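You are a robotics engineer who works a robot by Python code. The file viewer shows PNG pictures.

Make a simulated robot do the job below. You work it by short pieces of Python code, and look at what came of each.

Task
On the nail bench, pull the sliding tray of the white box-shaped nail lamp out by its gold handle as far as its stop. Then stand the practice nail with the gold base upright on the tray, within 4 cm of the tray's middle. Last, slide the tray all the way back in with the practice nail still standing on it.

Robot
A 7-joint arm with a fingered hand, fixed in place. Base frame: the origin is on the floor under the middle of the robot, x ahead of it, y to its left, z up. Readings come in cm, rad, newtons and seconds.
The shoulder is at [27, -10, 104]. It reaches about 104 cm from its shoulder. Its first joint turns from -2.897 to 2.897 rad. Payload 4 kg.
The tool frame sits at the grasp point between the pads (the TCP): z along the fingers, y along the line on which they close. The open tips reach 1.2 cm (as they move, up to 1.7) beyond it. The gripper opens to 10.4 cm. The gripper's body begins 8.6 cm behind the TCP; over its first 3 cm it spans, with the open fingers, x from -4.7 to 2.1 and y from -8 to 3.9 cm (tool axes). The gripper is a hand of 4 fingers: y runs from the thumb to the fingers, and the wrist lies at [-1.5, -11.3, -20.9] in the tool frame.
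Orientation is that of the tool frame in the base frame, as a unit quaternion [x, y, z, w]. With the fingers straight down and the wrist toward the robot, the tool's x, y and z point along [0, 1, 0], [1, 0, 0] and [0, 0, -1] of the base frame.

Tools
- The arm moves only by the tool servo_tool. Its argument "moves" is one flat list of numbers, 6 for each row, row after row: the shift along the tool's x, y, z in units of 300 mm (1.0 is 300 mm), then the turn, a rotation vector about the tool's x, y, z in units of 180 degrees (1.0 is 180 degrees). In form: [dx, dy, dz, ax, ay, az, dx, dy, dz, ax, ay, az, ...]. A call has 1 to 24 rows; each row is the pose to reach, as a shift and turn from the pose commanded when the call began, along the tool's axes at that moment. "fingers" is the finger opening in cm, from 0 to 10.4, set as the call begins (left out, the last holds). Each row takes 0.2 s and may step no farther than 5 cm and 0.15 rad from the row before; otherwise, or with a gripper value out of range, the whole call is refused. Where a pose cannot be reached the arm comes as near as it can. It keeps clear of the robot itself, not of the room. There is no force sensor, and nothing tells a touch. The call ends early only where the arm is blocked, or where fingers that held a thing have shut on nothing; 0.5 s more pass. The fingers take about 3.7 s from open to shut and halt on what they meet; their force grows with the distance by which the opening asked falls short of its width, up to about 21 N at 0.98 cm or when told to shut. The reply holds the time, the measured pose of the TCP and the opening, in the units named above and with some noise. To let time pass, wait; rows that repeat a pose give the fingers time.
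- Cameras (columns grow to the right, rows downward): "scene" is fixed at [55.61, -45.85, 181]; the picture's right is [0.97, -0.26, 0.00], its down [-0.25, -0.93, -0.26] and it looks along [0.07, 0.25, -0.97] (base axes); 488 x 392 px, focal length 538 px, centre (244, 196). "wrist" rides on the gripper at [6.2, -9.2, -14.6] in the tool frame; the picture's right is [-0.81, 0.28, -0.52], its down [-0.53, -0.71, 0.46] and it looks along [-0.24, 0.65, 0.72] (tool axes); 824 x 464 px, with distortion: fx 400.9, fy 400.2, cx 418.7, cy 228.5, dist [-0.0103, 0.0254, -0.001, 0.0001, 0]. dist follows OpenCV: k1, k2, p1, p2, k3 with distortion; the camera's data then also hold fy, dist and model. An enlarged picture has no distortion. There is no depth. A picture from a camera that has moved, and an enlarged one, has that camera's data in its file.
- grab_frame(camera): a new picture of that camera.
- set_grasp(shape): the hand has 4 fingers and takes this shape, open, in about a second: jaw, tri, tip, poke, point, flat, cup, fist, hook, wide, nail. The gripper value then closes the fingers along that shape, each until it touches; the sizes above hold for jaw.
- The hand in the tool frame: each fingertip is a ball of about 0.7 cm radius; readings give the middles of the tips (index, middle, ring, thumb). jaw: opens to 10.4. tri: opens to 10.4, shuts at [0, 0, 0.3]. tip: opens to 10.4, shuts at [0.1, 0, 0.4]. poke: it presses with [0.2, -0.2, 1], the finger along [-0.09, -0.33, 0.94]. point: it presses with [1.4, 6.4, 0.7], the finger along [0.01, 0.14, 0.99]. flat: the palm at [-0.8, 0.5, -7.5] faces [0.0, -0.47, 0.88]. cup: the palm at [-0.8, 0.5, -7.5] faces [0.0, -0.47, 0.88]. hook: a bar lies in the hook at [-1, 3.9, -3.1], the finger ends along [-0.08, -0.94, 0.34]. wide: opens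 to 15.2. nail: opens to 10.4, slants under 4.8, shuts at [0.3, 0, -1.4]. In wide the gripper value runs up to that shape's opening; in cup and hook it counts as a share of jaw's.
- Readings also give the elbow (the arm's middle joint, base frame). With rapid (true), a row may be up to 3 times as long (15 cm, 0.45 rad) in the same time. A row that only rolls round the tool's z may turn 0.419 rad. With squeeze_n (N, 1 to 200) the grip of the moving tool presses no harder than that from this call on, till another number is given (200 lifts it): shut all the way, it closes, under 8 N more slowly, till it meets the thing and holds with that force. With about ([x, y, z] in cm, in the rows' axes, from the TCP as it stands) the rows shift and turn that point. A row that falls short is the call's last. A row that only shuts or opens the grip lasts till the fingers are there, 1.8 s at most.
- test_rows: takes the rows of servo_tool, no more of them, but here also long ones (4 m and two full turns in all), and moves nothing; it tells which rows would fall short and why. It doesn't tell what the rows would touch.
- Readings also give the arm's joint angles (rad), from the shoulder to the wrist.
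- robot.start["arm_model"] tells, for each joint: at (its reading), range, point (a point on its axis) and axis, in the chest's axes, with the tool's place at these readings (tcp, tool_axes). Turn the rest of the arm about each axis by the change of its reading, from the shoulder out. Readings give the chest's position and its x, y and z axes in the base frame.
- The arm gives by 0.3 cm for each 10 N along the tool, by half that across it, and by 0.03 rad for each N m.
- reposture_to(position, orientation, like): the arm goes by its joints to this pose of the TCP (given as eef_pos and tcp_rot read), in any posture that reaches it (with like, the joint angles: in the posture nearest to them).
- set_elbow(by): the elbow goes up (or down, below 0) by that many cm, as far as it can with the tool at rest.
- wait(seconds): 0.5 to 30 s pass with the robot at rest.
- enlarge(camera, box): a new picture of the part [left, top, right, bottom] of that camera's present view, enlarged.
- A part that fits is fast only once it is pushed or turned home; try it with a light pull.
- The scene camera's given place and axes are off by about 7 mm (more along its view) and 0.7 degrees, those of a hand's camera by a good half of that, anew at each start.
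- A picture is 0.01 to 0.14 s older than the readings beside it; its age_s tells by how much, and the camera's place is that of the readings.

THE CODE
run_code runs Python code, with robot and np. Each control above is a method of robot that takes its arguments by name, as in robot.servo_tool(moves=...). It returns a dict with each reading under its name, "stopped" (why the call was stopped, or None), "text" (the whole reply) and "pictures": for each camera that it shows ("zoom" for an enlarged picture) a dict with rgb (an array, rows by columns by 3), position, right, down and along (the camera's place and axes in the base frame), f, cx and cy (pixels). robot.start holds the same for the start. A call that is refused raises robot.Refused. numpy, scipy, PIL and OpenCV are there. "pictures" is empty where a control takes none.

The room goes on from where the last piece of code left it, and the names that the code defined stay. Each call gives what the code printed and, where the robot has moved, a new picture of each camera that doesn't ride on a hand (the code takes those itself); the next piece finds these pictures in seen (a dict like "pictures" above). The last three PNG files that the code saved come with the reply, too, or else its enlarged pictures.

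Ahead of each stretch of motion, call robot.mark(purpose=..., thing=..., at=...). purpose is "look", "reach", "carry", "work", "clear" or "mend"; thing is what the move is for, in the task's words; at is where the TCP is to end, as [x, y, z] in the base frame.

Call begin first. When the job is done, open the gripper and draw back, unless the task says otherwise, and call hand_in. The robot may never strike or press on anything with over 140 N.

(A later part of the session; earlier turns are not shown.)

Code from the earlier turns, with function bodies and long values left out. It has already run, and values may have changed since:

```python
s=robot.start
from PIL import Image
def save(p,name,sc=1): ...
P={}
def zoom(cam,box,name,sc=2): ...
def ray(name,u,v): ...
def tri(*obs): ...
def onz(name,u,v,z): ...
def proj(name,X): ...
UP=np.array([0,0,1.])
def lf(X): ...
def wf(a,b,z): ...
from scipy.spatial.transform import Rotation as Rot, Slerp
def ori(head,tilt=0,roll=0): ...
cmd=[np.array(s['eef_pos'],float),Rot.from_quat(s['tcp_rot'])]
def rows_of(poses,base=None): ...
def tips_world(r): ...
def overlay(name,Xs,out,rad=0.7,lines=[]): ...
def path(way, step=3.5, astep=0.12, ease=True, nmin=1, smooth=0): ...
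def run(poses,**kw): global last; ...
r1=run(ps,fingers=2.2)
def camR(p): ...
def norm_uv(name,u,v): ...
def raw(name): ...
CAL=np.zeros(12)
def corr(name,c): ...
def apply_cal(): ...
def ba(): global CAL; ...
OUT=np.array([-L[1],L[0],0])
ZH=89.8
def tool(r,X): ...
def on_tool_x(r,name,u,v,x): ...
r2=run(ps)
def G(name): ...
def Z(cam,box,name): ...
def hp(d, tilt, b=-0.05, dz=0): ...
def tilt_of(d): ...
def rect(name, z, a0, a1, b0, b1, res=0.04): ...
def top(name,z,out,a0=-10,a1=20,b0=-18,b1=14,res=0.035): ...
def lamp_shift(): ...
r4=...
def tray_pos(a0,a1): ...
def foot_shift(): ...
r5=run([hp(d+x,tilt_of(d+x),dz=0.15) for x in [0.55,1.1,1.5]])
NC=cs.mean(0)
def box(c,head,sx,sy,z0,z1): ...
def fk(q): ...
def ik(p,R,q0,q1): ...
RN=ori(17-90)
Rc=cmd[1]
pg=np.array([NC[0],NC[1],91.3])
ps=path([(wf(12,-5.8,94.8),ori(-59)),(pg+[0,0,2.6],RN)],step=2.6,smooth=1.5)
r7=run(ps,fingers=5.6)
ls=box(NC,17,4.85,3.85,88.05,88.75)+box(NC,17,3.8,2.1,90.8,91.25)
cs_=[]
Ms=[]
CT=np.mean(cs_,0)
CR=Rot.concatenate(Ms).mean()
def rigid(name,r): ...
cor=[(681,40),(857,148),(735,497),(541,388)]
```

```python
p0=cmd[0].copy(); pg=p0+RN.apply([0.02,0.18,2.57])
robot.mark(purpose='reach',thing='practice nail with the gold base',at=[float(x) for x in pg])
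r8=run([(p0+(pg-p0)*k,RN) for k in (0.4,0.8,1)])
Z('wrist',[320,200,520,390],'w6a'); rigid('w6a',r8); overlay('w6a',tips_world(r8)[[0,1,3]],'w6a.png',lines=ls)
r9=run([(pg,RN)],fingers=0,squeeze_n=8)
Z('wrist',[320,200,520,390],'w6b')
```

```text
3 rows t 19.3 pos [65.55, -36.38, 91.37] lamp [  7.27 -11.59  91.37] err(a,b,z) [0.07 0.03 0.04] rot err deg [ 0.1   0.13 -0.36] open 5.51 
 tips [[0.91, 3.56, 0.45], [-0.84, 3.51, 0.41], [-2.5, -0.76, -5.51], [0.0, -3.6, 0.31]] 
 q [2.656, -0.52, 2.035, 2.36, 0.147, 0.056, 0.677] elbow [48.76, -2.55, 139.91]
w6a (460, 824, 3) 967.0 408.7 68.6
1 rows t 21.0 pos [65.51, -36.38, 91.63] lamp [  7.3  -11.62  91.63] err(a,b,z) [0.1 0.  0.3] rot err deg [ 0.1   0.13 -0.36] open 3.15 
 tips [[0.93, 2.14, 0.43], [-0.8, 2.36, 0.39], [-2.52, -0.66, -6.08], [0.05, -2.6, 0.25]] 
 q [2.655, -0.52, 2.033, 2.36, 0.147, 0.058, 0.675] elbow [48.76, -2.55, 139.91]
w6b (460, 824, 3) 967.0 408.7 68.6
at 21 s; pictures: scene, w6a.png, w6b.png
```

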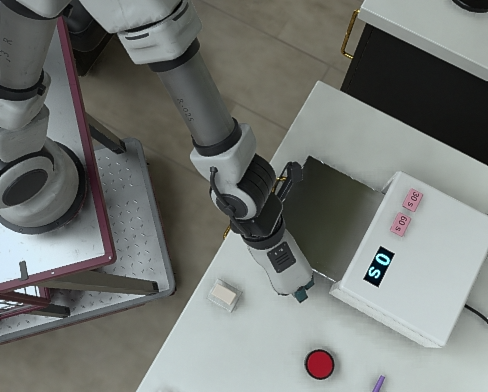

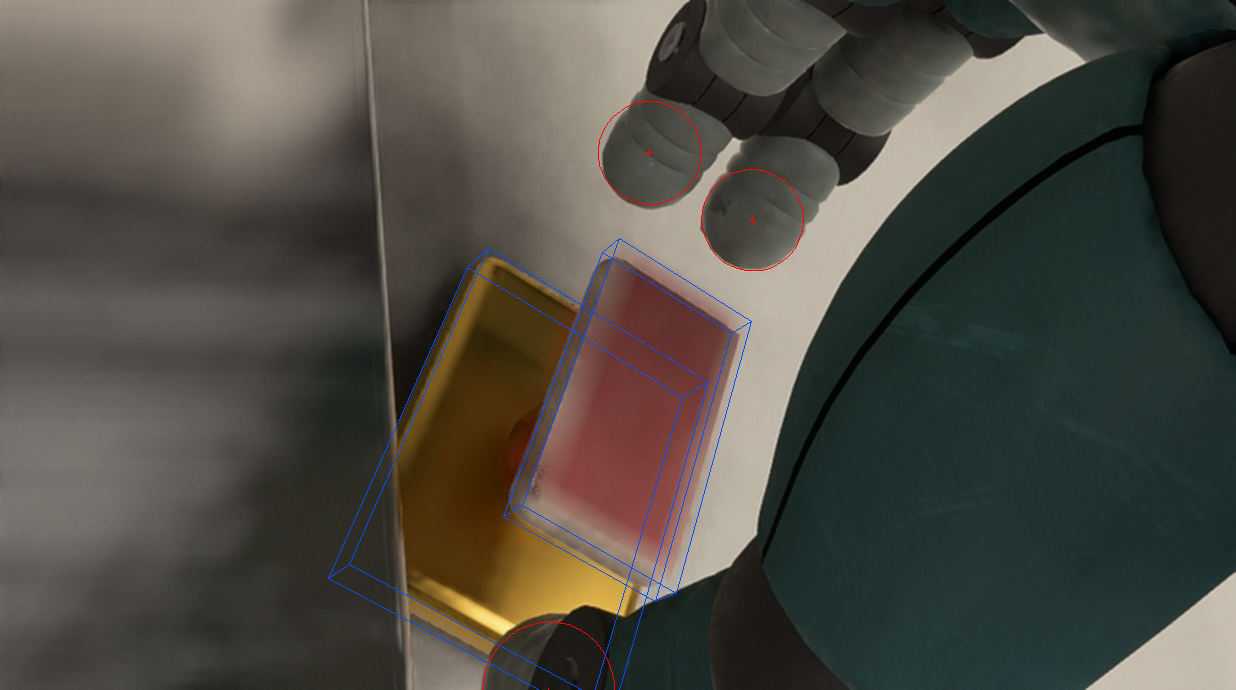

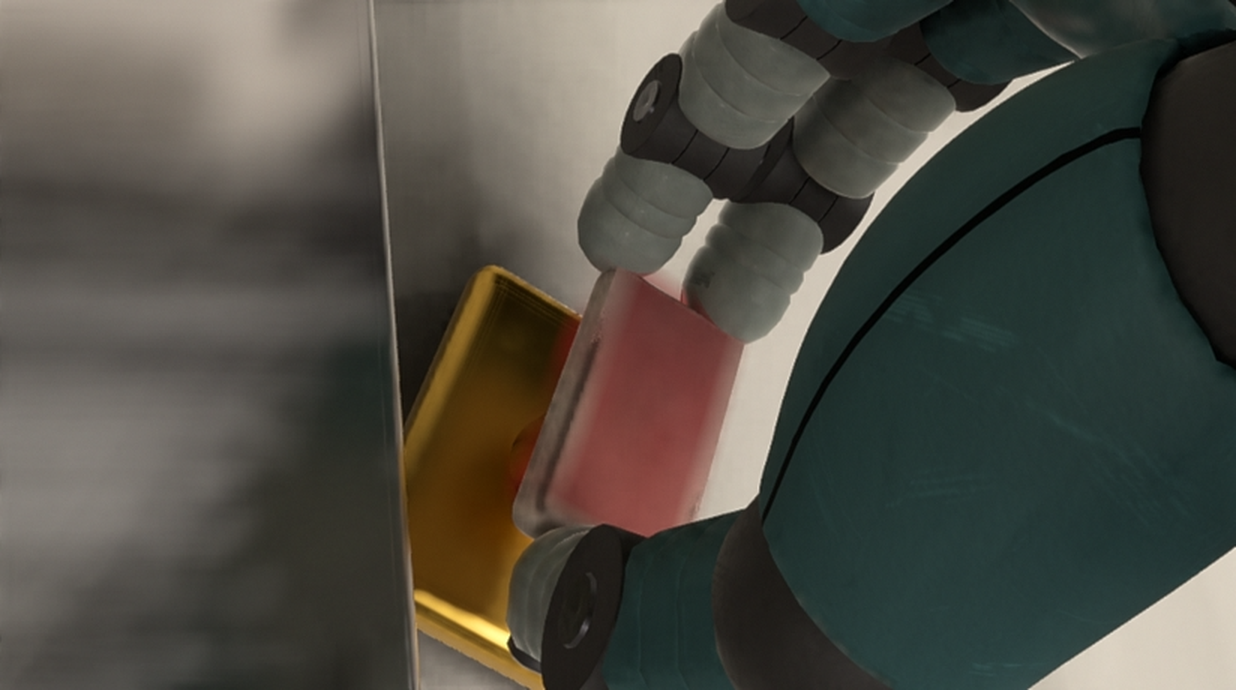

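```python
for zt in [-3.5,-4.3,-5]:
    print(zt,[tool(r7,onz('s5',*uv,93.95-zt)) for uv in [(688,730),(612,783),(741,597),(668,660)]])
Z('wrist',[385,235,475,310],'w6c')
RP=ori(-50)
pl=wf(6.9,0,pg[2]+1.8)
g=lf(pg)
ps=[(wf(g[0],g[1]-0.3,g[2]+0.2),RN),(wf(g[0],g[1]-0.75,g[2]+0.5),RN),(wf(g[0],g[1]-0.95,g[2]+1.3),RN),(wf(g[0],g[1]-0.85,g[2]+2.2),RN)]
for b,dz,h in [(-11.7,3.0,-72),(-10.2,3.4,-69),(-8.2,3.5,-65),(-6,3.5,-61),(-3.8,3.5,-56.5),(-1.9,3.4,-53),(-0.7,3.1,-51),(-0.1,2.6,-50),(0,2.15,-50),(0,1.9,-50),(0,1.8,-50)]:
    ps.append((wf(np.interp(b,[-11.7,0],[g[0],6.9]),b,g[2]+dz),ori(h)))
print(robot.test_rows(moves=rows_of(ps))['text'])
```

```text
-3.5 [array([ 0.03,  6.  , -3.52]), array([-1.52,  6.03, -3.53]), array([ 2.01,  4.68, -3.51]), array([ 0.4 ,  4.88, -3.52])]
-4.3 [array([-0.09,  5.99, -4.32]), array([-1.62,  6.02, -4.33]), array([ 1.88,  4.68, -4.31]), array([ 0.28,  4.88, -4.32])]
-5 [array([-0.19,  5.99, -5.02]), array([-1.71,  6.02, -5.03]), array([ 1.76,  4.69, -5.01]), array([ 0.17,  4.88, -5.02])]
w6c (460, 824, 3) 2450.9 342.7 -39.9
every row is in reach
fingertips at the last pose, as now bent (base frame): [[76.0, -29.5, 92.9], [74.7, -30.6, 92.9], [71.5, -29.5, 99.3], [72.2, -26.4, 92.9]]
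at 21 s; pictures: scene, w6c.png
```

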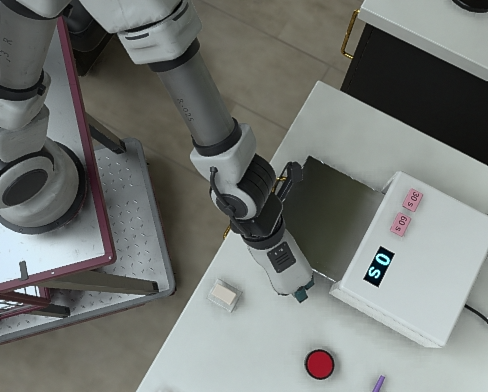

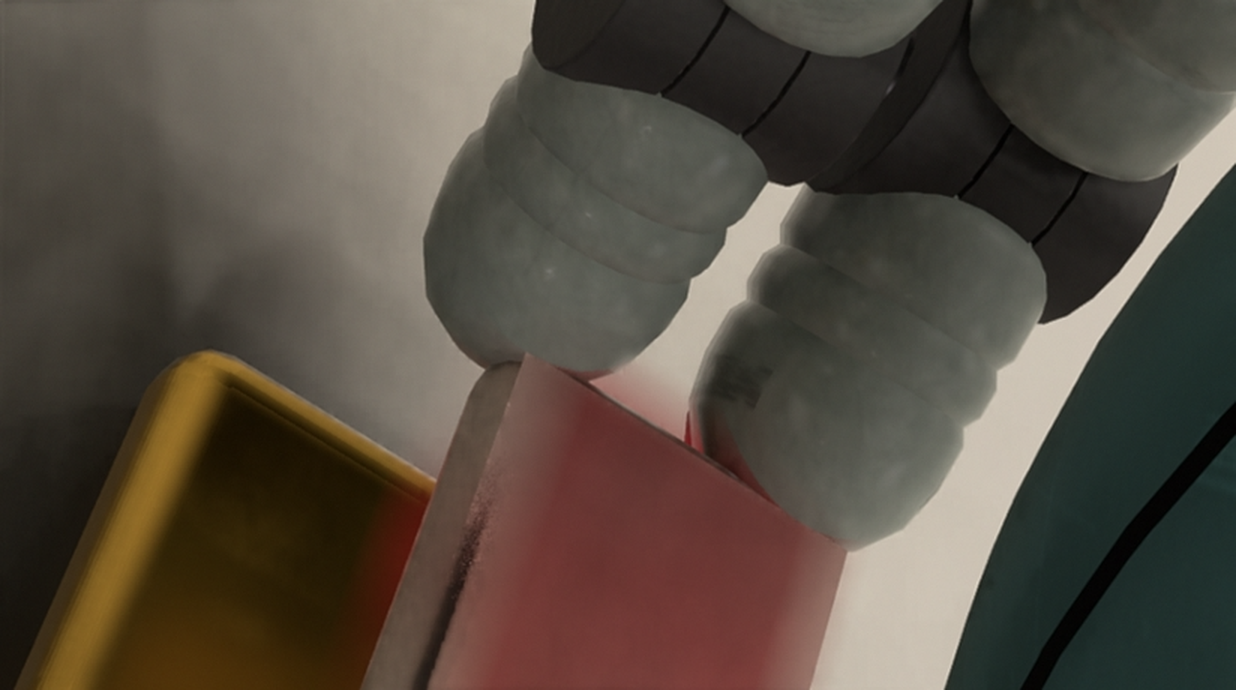

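```python
robot.mark(purpose='carry',thing='practice nail with the gold base',at=[float(x) for x in pl])
r10=run(ps)
print('lamp',lamp_shift(),'foot',foot_shift(),'tray',tray_pos(10,16))
G('w7'); Z('wrist',[320,200,520,390],'w7b'); Z('scene',[240,140,420,310],'s7')
```

```text
15 rows t 24.3 pos [73.94, -28.25, 93.31] lamp [ 7.06  0.09 93.31] err(a,b,z) [0.16 0.09 0.18] rot err deg [-0.08  0.22  0.01] open 3.28 
 tips [[0.93, 2.14, 0.43], [-0.84, 2.37, 0.44], [-2.6, -0.4, -6.63], [-0.04, -2.6, 0.29]] 
 q [2.601, -0.435, 2.187, 2.279, 0.072, 0.042, 0.538] elbow [45.66, -2.83, 141.5]
lamp [0.94 0.02 0.99] foot [0.94 0.02 0.97] tray 13.74
w7b (460, 824, 3) 967.0 408.7 68.6
s7 (392, 488, 3) 1241.7 45.7 129.1
at 24 s; pictures: scene, w7.png, w7b.png, s7.png
```

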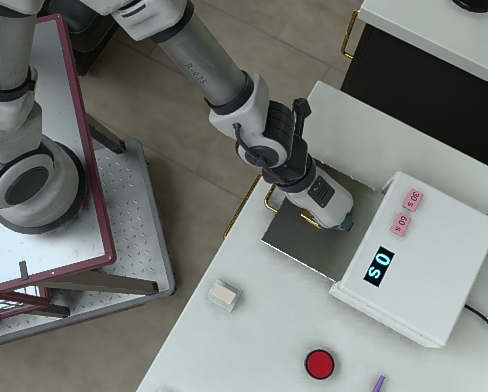

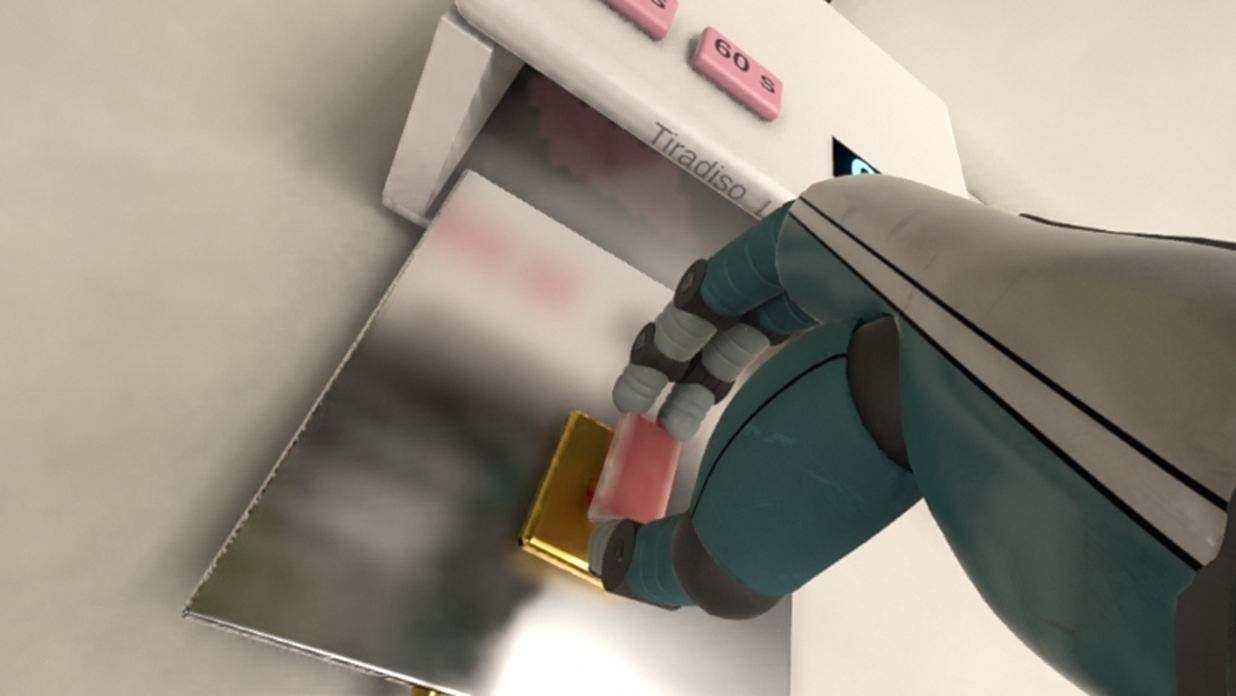

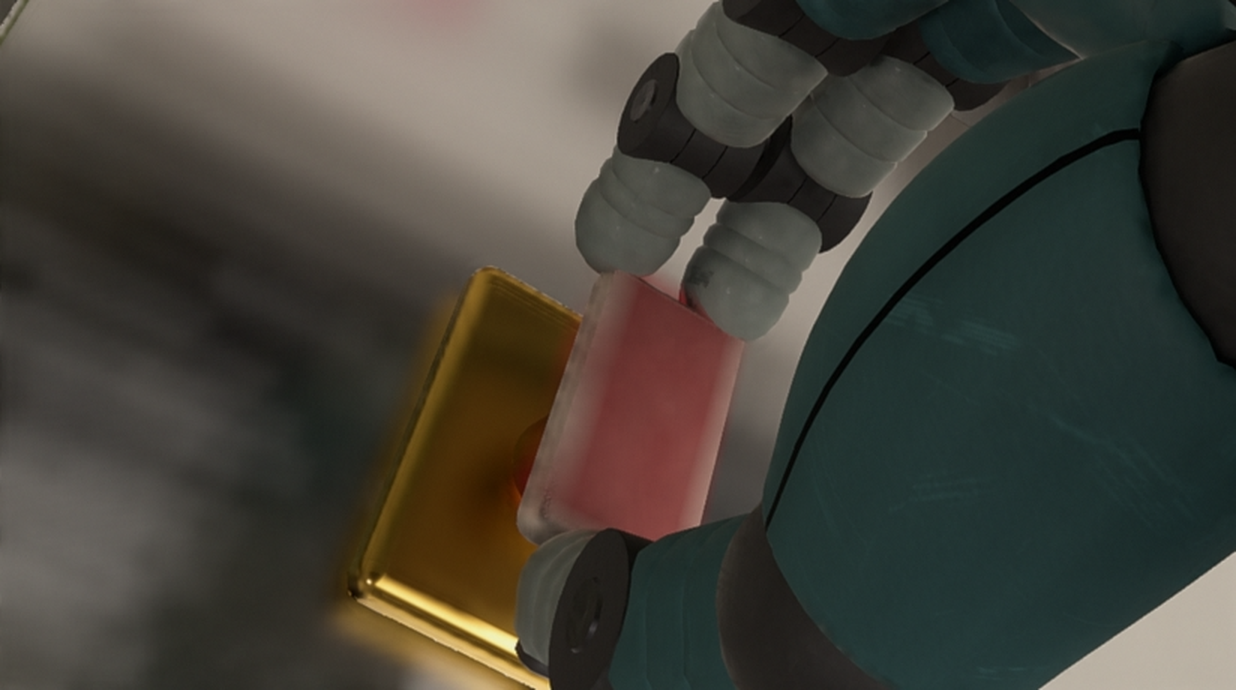

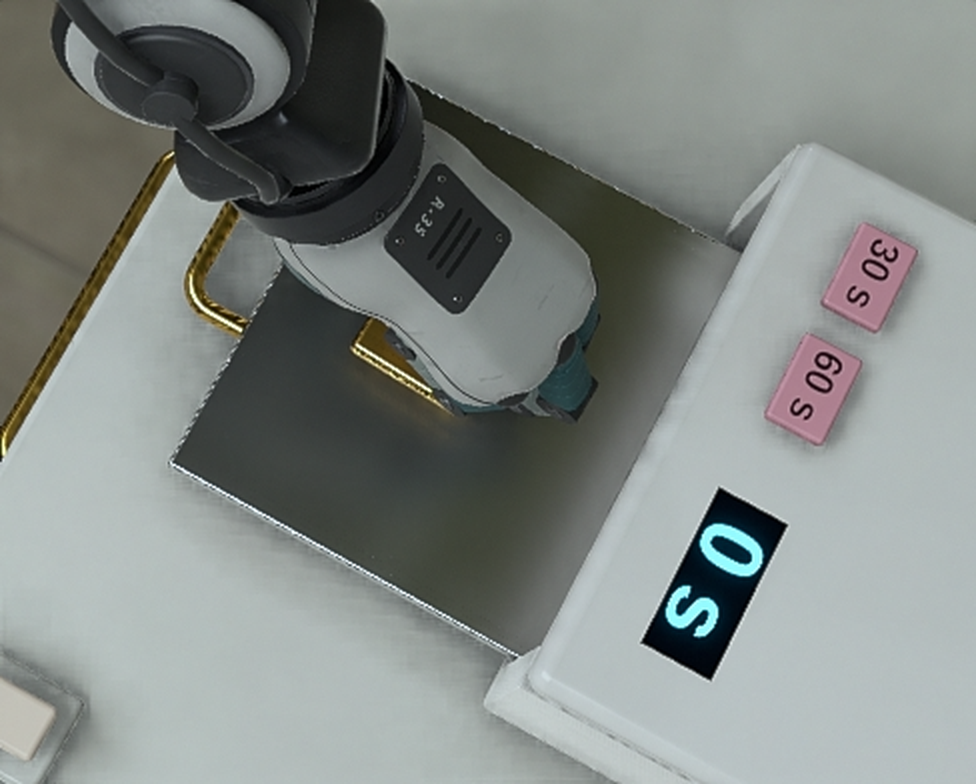

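```python
p0=cmd[0].copy(); Rc=cmd[1]
robot.mark(purpose='clear',thing='practice nail with the gold base',at=[float(x) for x in p0+UP*1.7+OUT*0.2])
r11=run([(p0-UP*0.15,Rc),(p0-UP*0.15,Rc),(p0-UP*0.1,Rc),(p0+UP*0.6+OUT*0.05,Rc),(p0+UP*1.7+OUT*0.2,Rc)],fingers=5.0)
Z('wrist',[300,200,520,400],'w8a'); rigid('w8a',r11)
print('lamp',lamp_shift(),'tray',tray_pos(10,16))
ph,RH=hp(13.8,tilt_of(13.8))
if r11['opening']>4.5:
    robot.mark(purpose='reach',thing='gold handle of the tray',at=[float(x) for x in ph])
    hh=np.degrees(np.arctan2(-OUT[1],-OUT[0]))
    ps=[(wf(8.0,0,95.3),ori(-49.5)),(wf(9.8,0,95.4),ori(-48.5,-0.3)),(wf(12,0,95.2),ori(-47,-0.6)),(wf(14.2,0,94.5),ori(-45.8,-0.9)),(wf(15.7,0,93.4),RH),(wf(16.4,0,92.1),RH),(wf(16.5,0,91.0),RH),(wf(16.5,0,90.3),RH),(wf(16.5,0,89.92),RH)]
    print(robot.test_rows(moves=rows_of(ps))['text'])
    r12=run(ps,fingers=2.3)
    print([lf(t) for t in tips_world(r12)]); print('lamp',lamp_shift(),'tray',tray_pos(10,16))
G('w9'); Z('scene',[240,140,420,310],'s9'); top('s9',90.4,'s9top.png')
```

```text
5 rows t 25.7 pos [73.64, -28.31, 94.98] lamp [ 7.23 -0.16 94.98] err(a,b,z) [ 0.13 -0.16  0.15] rot err deg [-0.08  0.22 -0.13] open 5.0 
 tips [[0.88, 3.27, 0.4], [-0.84, 3.29, 0.38], [-2.41, -0.67, -5.6], [-0.02, -3.32, 0.29]] 
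 q [2.541, -0.41, 2.122, 2.274, 0.063, 0.082, 0.534] elbow [44.47, -2.28, 142.31]
w8a (460, 824, 3) 918.6 431.9 65.2
lamp [0.94 0.02 0.99] tray 13.74
every row is in reach
fingertips at the last pose, as now bent (base frame): [[70.0, -23.2, 89.6], [68.8, -24.6, 89.6], [64.9, -23.0, 95.6], [64.7, -19.3, 89.8]]
9 rows t 27.8 pos [67.08, -21.58, 90.14] lamp [16.63 -0.02 90.14] err(a,b,z) [ 0.13 -0.02  0.22] rot err deg [-0.33  0.14  0.11] open 2.33 
 tips [[0.92, 1.81, 0.49], [-0.94, 1.79, 0.35], [-2.5, -0.71, -5.51], [-0.02, -1.89, 0.27]] 
 q [2.351, -0.405, 2.075, 2.522, 0.061, -0.115, 0.578] elbow [42.86, 0.59, 142.23]
[array([14.83,  0.9 , 89.62]), array([14.85, -0.96, 89.76]), array([17.25, -2.53, 95.65]), array([18.52, -0.04, 89.9 ])]
lamp [0.94 0.02 0.99] tray 13.68
s9 (392, 488, 3) 1241.7 45.7 129.1
at 28 s; pictures: scene, w9.png, s9.png, s9top.png
```

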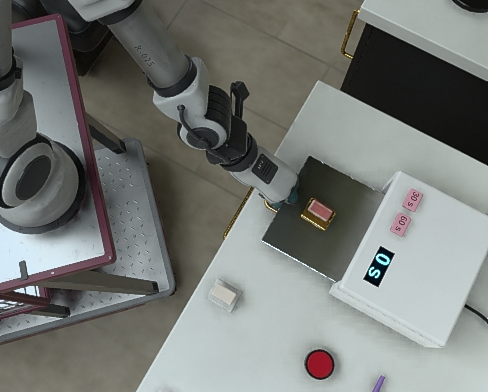

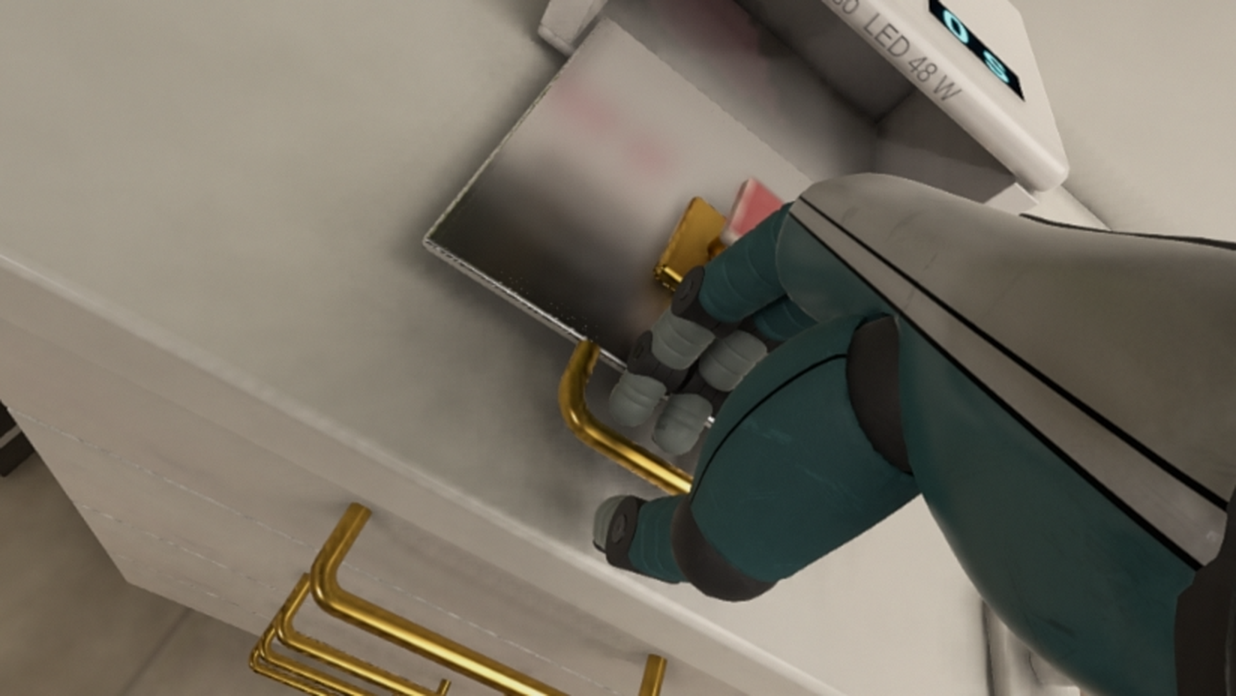

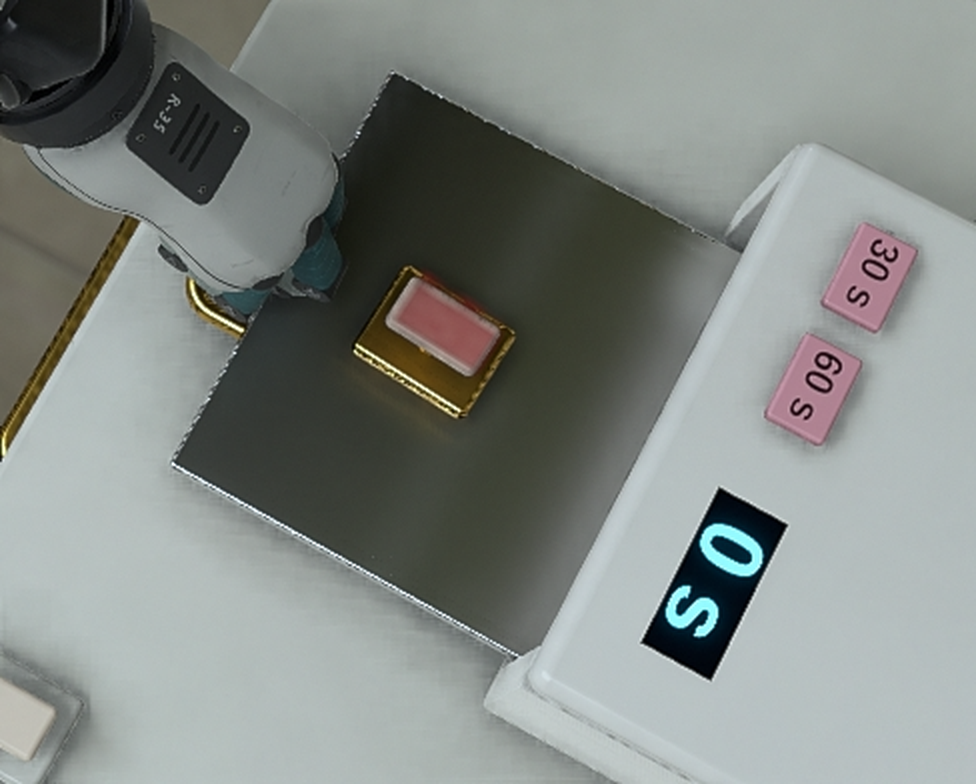

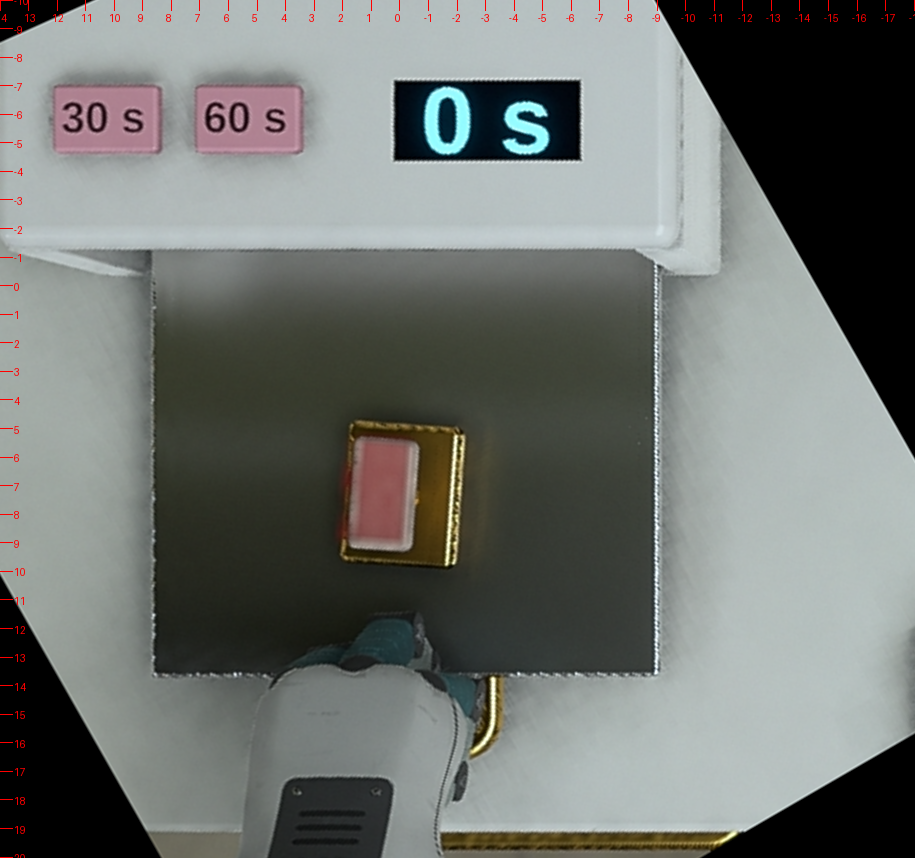

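```python
g=rect('sh',ZH,-1.5,2,-8.2,-5.5,0.02).astype(float).mean(2).mean(1); ref=np.median(g[-25:]); closed0=-1.5+0.02*np.where(np.abs(g-ref)>28)[0][-1]; print('closed at start',closed0)
r13=run([(cmd[0],cmd[1])],fingers=0,squeeze_n=12)
if 0.3<r13['opening']<1.3:
    ds=[13.5,12.9,12.1,11.1,10,8.9,7.8,6.7,5.6,4.5,3.5,2.6,1.9,1.3,0.9,0.6,0.3]
    tl=lambda d: float(np.interp(d,[0,2.5,11,13.8],[15,15,2,tilt_of(13.8)]))
    ps=[hp(x,tl(x),b=0.0,dz=float(np.interp(x,[0,13.8],[-0.05,0]))) for x in ds]
    print(robot.test_rows(moves=rows_of(ps))['text'])
    robot.mark(purpose='work',thing='sliding tray of the nail lamp',at=[float(x) for x in ps[-1][0]])
    r14=run(ps)
    print('lamp',lamp_shift(),'foot',foot_shift(),'tray',tray_pos(-1,3.5))
G('w10'); Z('scene',[315,175,425,305],'s10')
A=rect('sh',ZH,-9,5,-13,13,0.03); Bb=rect('s10',ZH,-9,5,-13,13,0.03)
Image.fromarray(np.vstack([A,Bb])).save('cmp.png')
```

```text
closed at start 0.19999999999999996
1 rows t 29.7 pos [67.08, -21.59, 90.11] lamp [16.62 -0.03 90.11] err(a,b,z) [ 0.12 -0.03  0.19] rot err deg [-0.33  0.14  0.11] open 0.7 
 tips [[0.87, 1.31, 0.38], [-0.93, 1.38, 0.28], [-2.49, -0.69, -5.94], [-0.07, -0.56, 0.17]] 
 q [2.354, -0.405, 2.077, 2.522, 0.061, -0.115, 0.579] elbow [42.68, 0.77, 142.14]
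every row is in reach
fingertips at the last pose, as now bent (base frame): [[78.2, -31.4, 89.9], [76.9, -32.7, 90.0], [73.3, -31.3, 95.6], [76.3, -30.8, 89.7]]
17 rows t 33.6 pos [76.3, -30.93, 90.09] lamp [ 3.5  -0.14 90.09] err(a,b,z) [ 0.47 -0.14  0.22] rot err deg [ 0.21 -0.06  0.07] open 0.66 
 tips [[0.88, 0.95, 0.3], [-0.89, 1.0, 0.11], [-2.51, -0.36, -6.47], [-0.01, -0.7, 0.27]] 
 q [2.608, -0.642, 2.169, 2.358, -0.01, -0.401, 0.684] elbow [52.01, 0.91, 136.49]
lamp [ 0.82 -0.02  0.98] foot [ 0.8  -0.02  0.97] tray 1.2400000000000002
s10 (392, 488, 3) 1623.8 -135.9 63.3
at 34 s; pictures: scene, w10.png, s10.png, cmp.png
```

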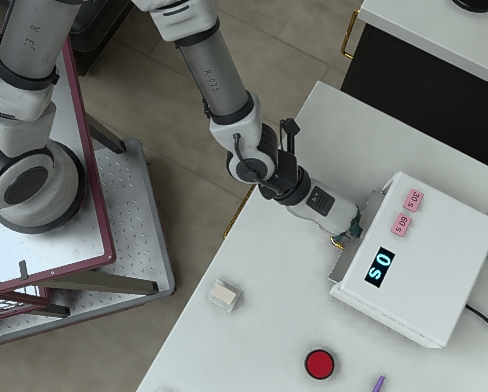

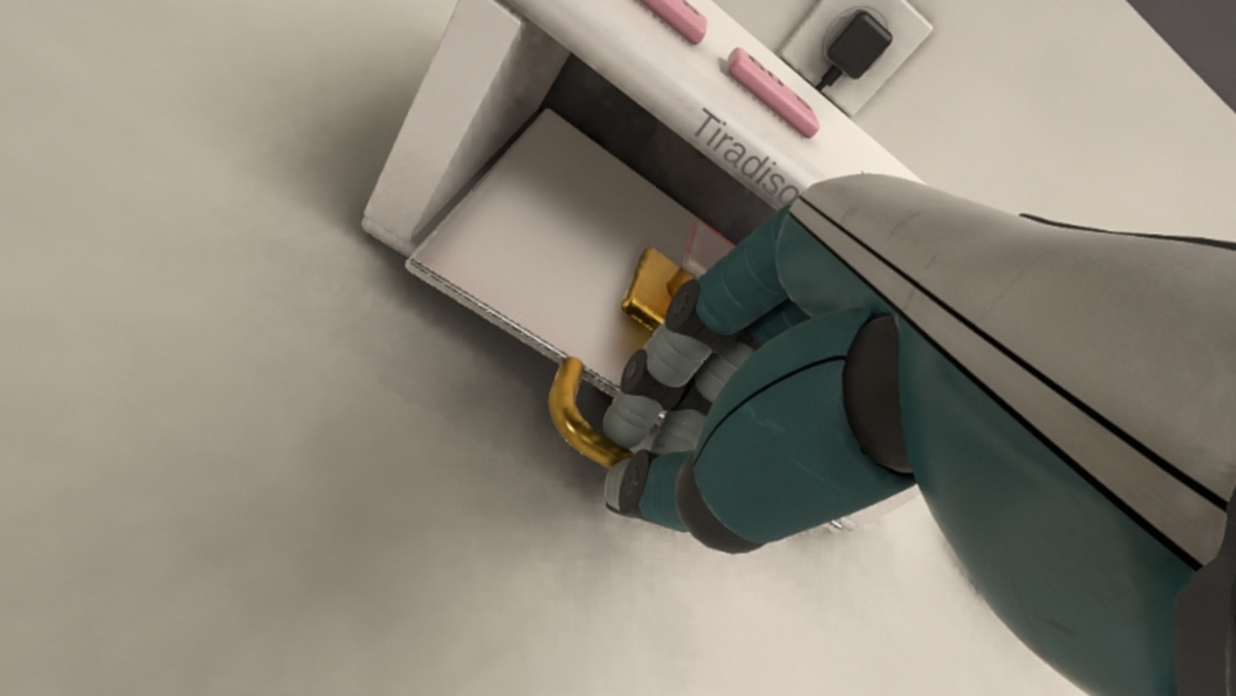

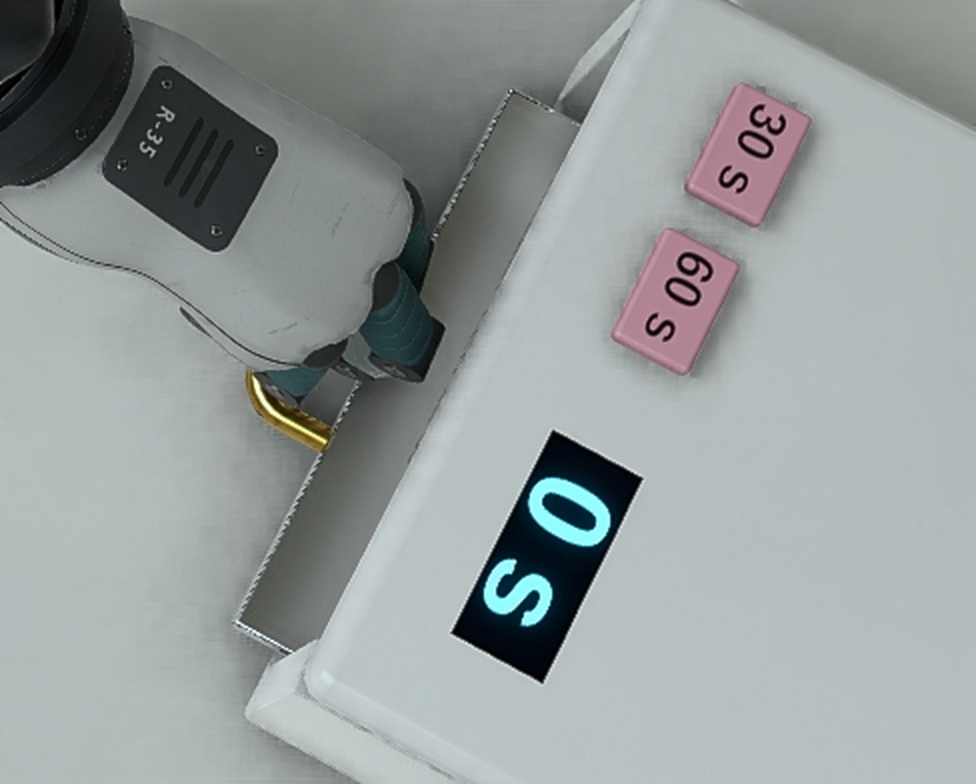

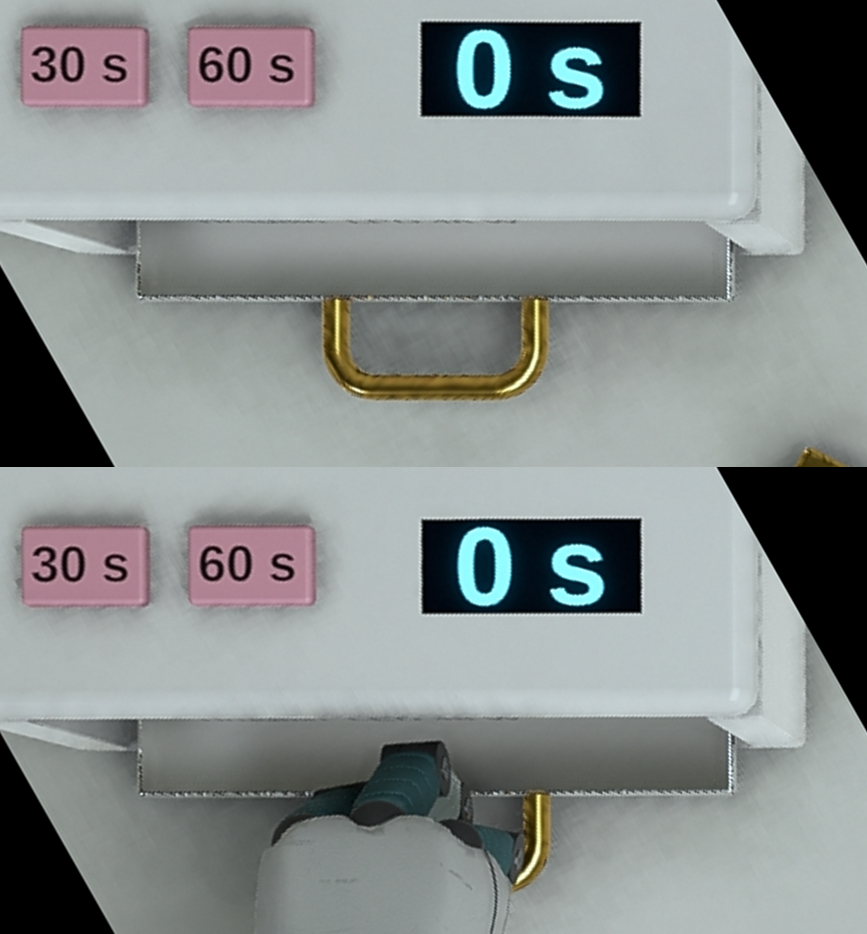

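```python
Rc=cmd[1]; end=wf(12,0,98.5)
robot.mark(purpose='clear',thing='gold handle of the tray',at=[float(x) for x in end])
r15=run([(wf(3.3,0,89.87),Rc),(wf(3.55,0,89.87),Rc),(wf(3.62,0,89.95),Rc),(wf(3.65,0,90.5),Rc),(wf(3.85,0,91.4),Rc),(wf(4.6,0,92.5),Rc)],fingers=2.0)
ps=path([(end,ori(hh,12))],step=2.2)
print(robot.test_rows(moves=rows_of(ps))['text'])
r16=run(ps,fingers=6.0)
print('lamp',lamp_shift(),'foot',foot_shift())
G('w11'); rigid('w11',r16); Z('scene',[315,175,425,305],'s11')
A=rect('sh',ZH,-9,5,-13,13,0.03); sh_=lamp_shift()[0]; Bb=rect('s11',ZH,-9+sh_,5+sh_,-13,13,0.03)
Image.fromarray(np.vstack([A,Bb])).save('cmp.png')
Z('wrist',[260,70,520,290],'w11a'); save(P['w11'],'w11.png',1.5)
```

```text
6 rows t 35.2 pos [75.47, -30.08, 92.64] lamp [ 4.69 -0.13 92.64] err(a,b,z) [ 0.09 -0.13  0.14] rot err deg [-0.08  0.06  0.09] open 2.06 
 tips [[0.88, 1.67, 0.4], [-0.85, 1.67, 0.42], [-2.47, -0.71, -5.6], [0.03, -1.75, 0.34]] 
 q [2.513, -0.581, 2.084, 2.382, -0.002, -0.351, 0.651] elbow [49.27, 1.77, 138.17]
every row is in reach
fingertips at the last pose, as now bent (base frame): [[72.1, -25.4, 98.6], [70.9, -26.7, 98.6], [67.2, -25.3, 103.9], [69.1, -23.6, 97.9]]
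6 rows t 36.8 pos [70.15, -25.0, 98.63] lamp [12.04 -0.28 98.63] err(a,b,z) [ 0.04 -0.28  0.13] rot err deg [-0.16 -0.08  0.05] open 5.89 
 tips [[0.94, 3.67, 0.42], [-0.87, 3.78, 0.37], [-2.47, -0.71, -5.6], [-0.09, -3.75, 0.39]] 
 q [2.002, -0.44, 1.641, 2.478, 0.056, -0.131, 0.552] elbow [38.35, 5.15, 142.4]
lamp [ 0.82 -0.02  0.98] foot [ 0.78 -0.04  0.97]
s11 (392, 488, 3) 1623.8 -135.9 63.3
w11a (460, 824, 3) 835.9 471.9 330.9
at 37 s; pictures: scene, cmp.png, w11a.png, w11.png
```

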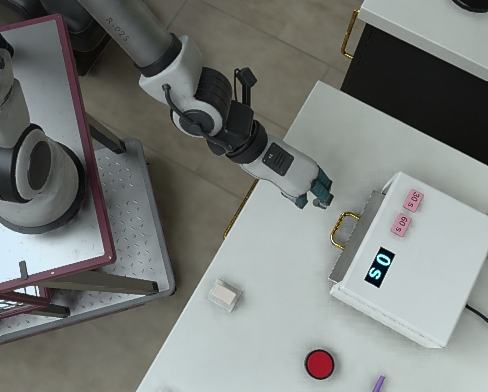

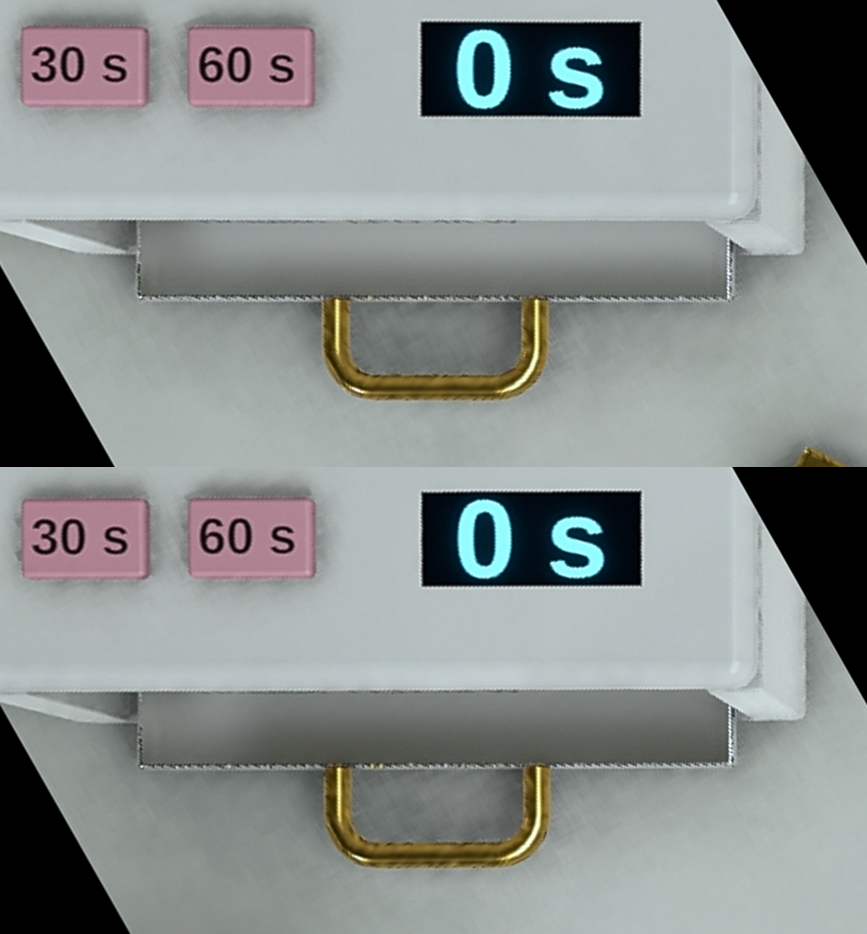

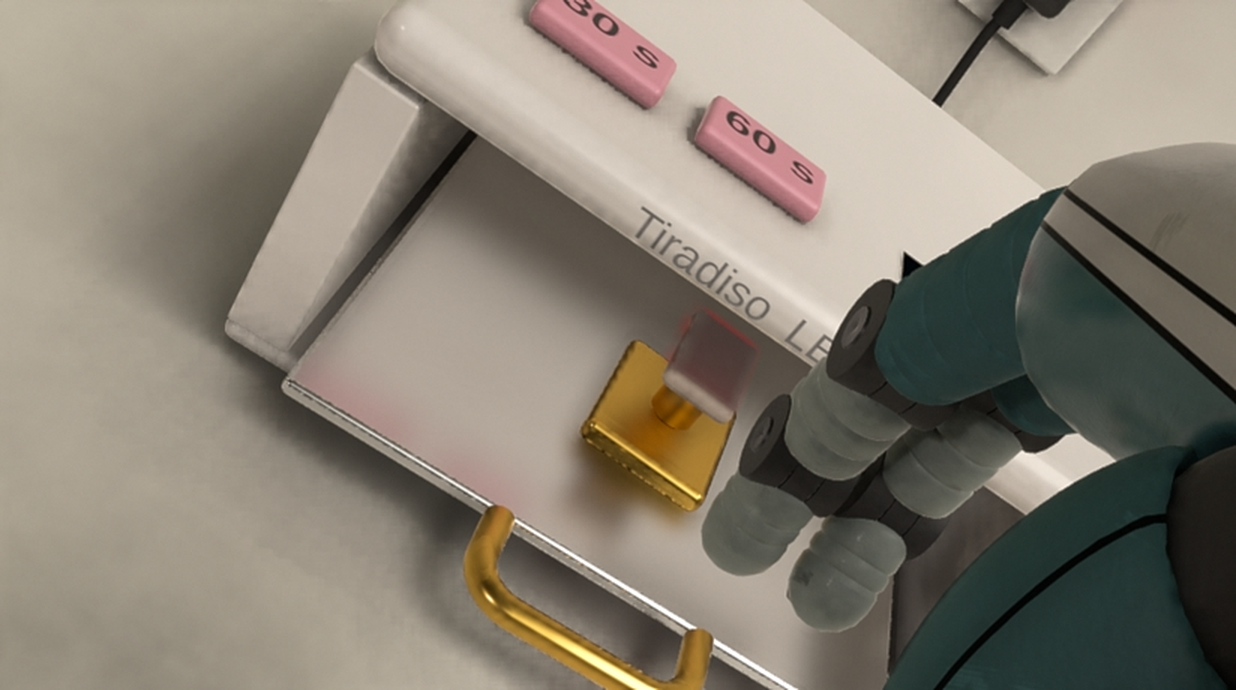

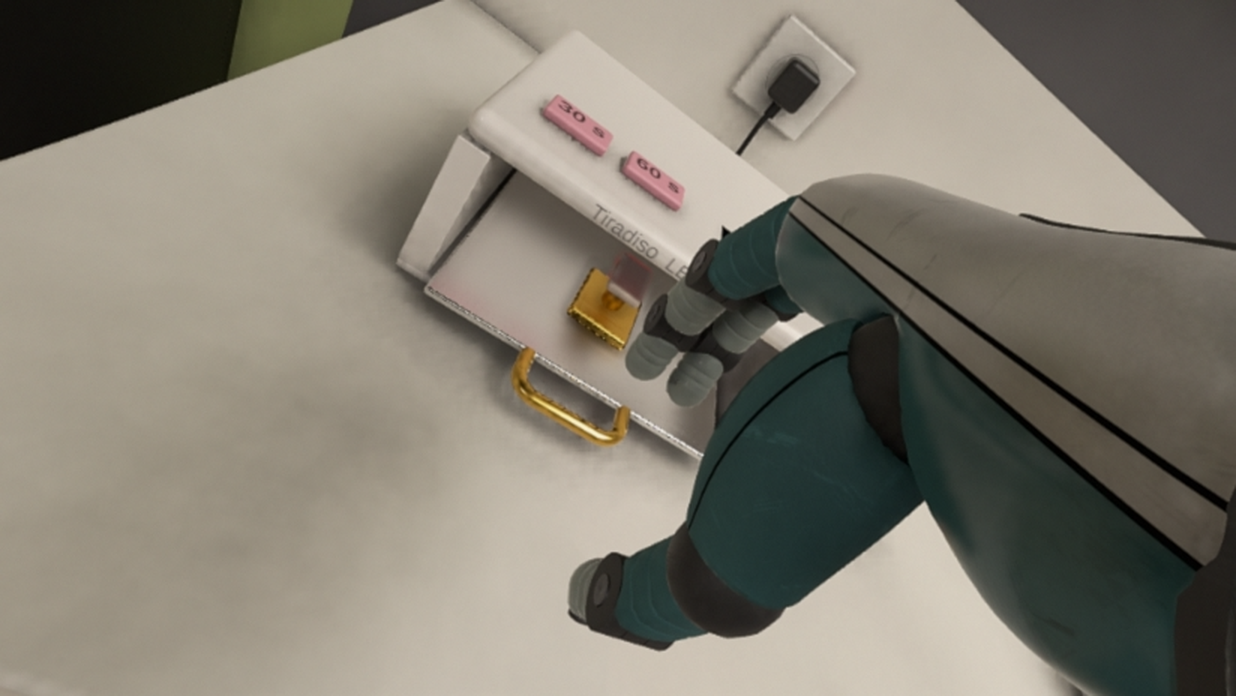

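```python
rigid('w11a',r16)
c=[lf(onz('w11a',*uv,90.5)) for uv in [(636,340),(587,424),(698,498)]]
fl=lf(onz('w11a',287,381,89.85)); ctr=(c[0]+c[2])/2
print(c,fl,'offset from the middle',ctr[:2]-(fl[:2]-[8.75,8.8]))
```

```text
[array([-8.16,  1.47, 90.5 ]), array([-3.29,  1.82, 90.5 ]), array([-3.21, -1.83, 90.5 ])] [ 0.79  8.59 89.85] offset from the middle [2.28 0.03]
at 37 s; pictures: none, as the robot has not moved
```

Request:
hand_in()

```text
Handed in.
```

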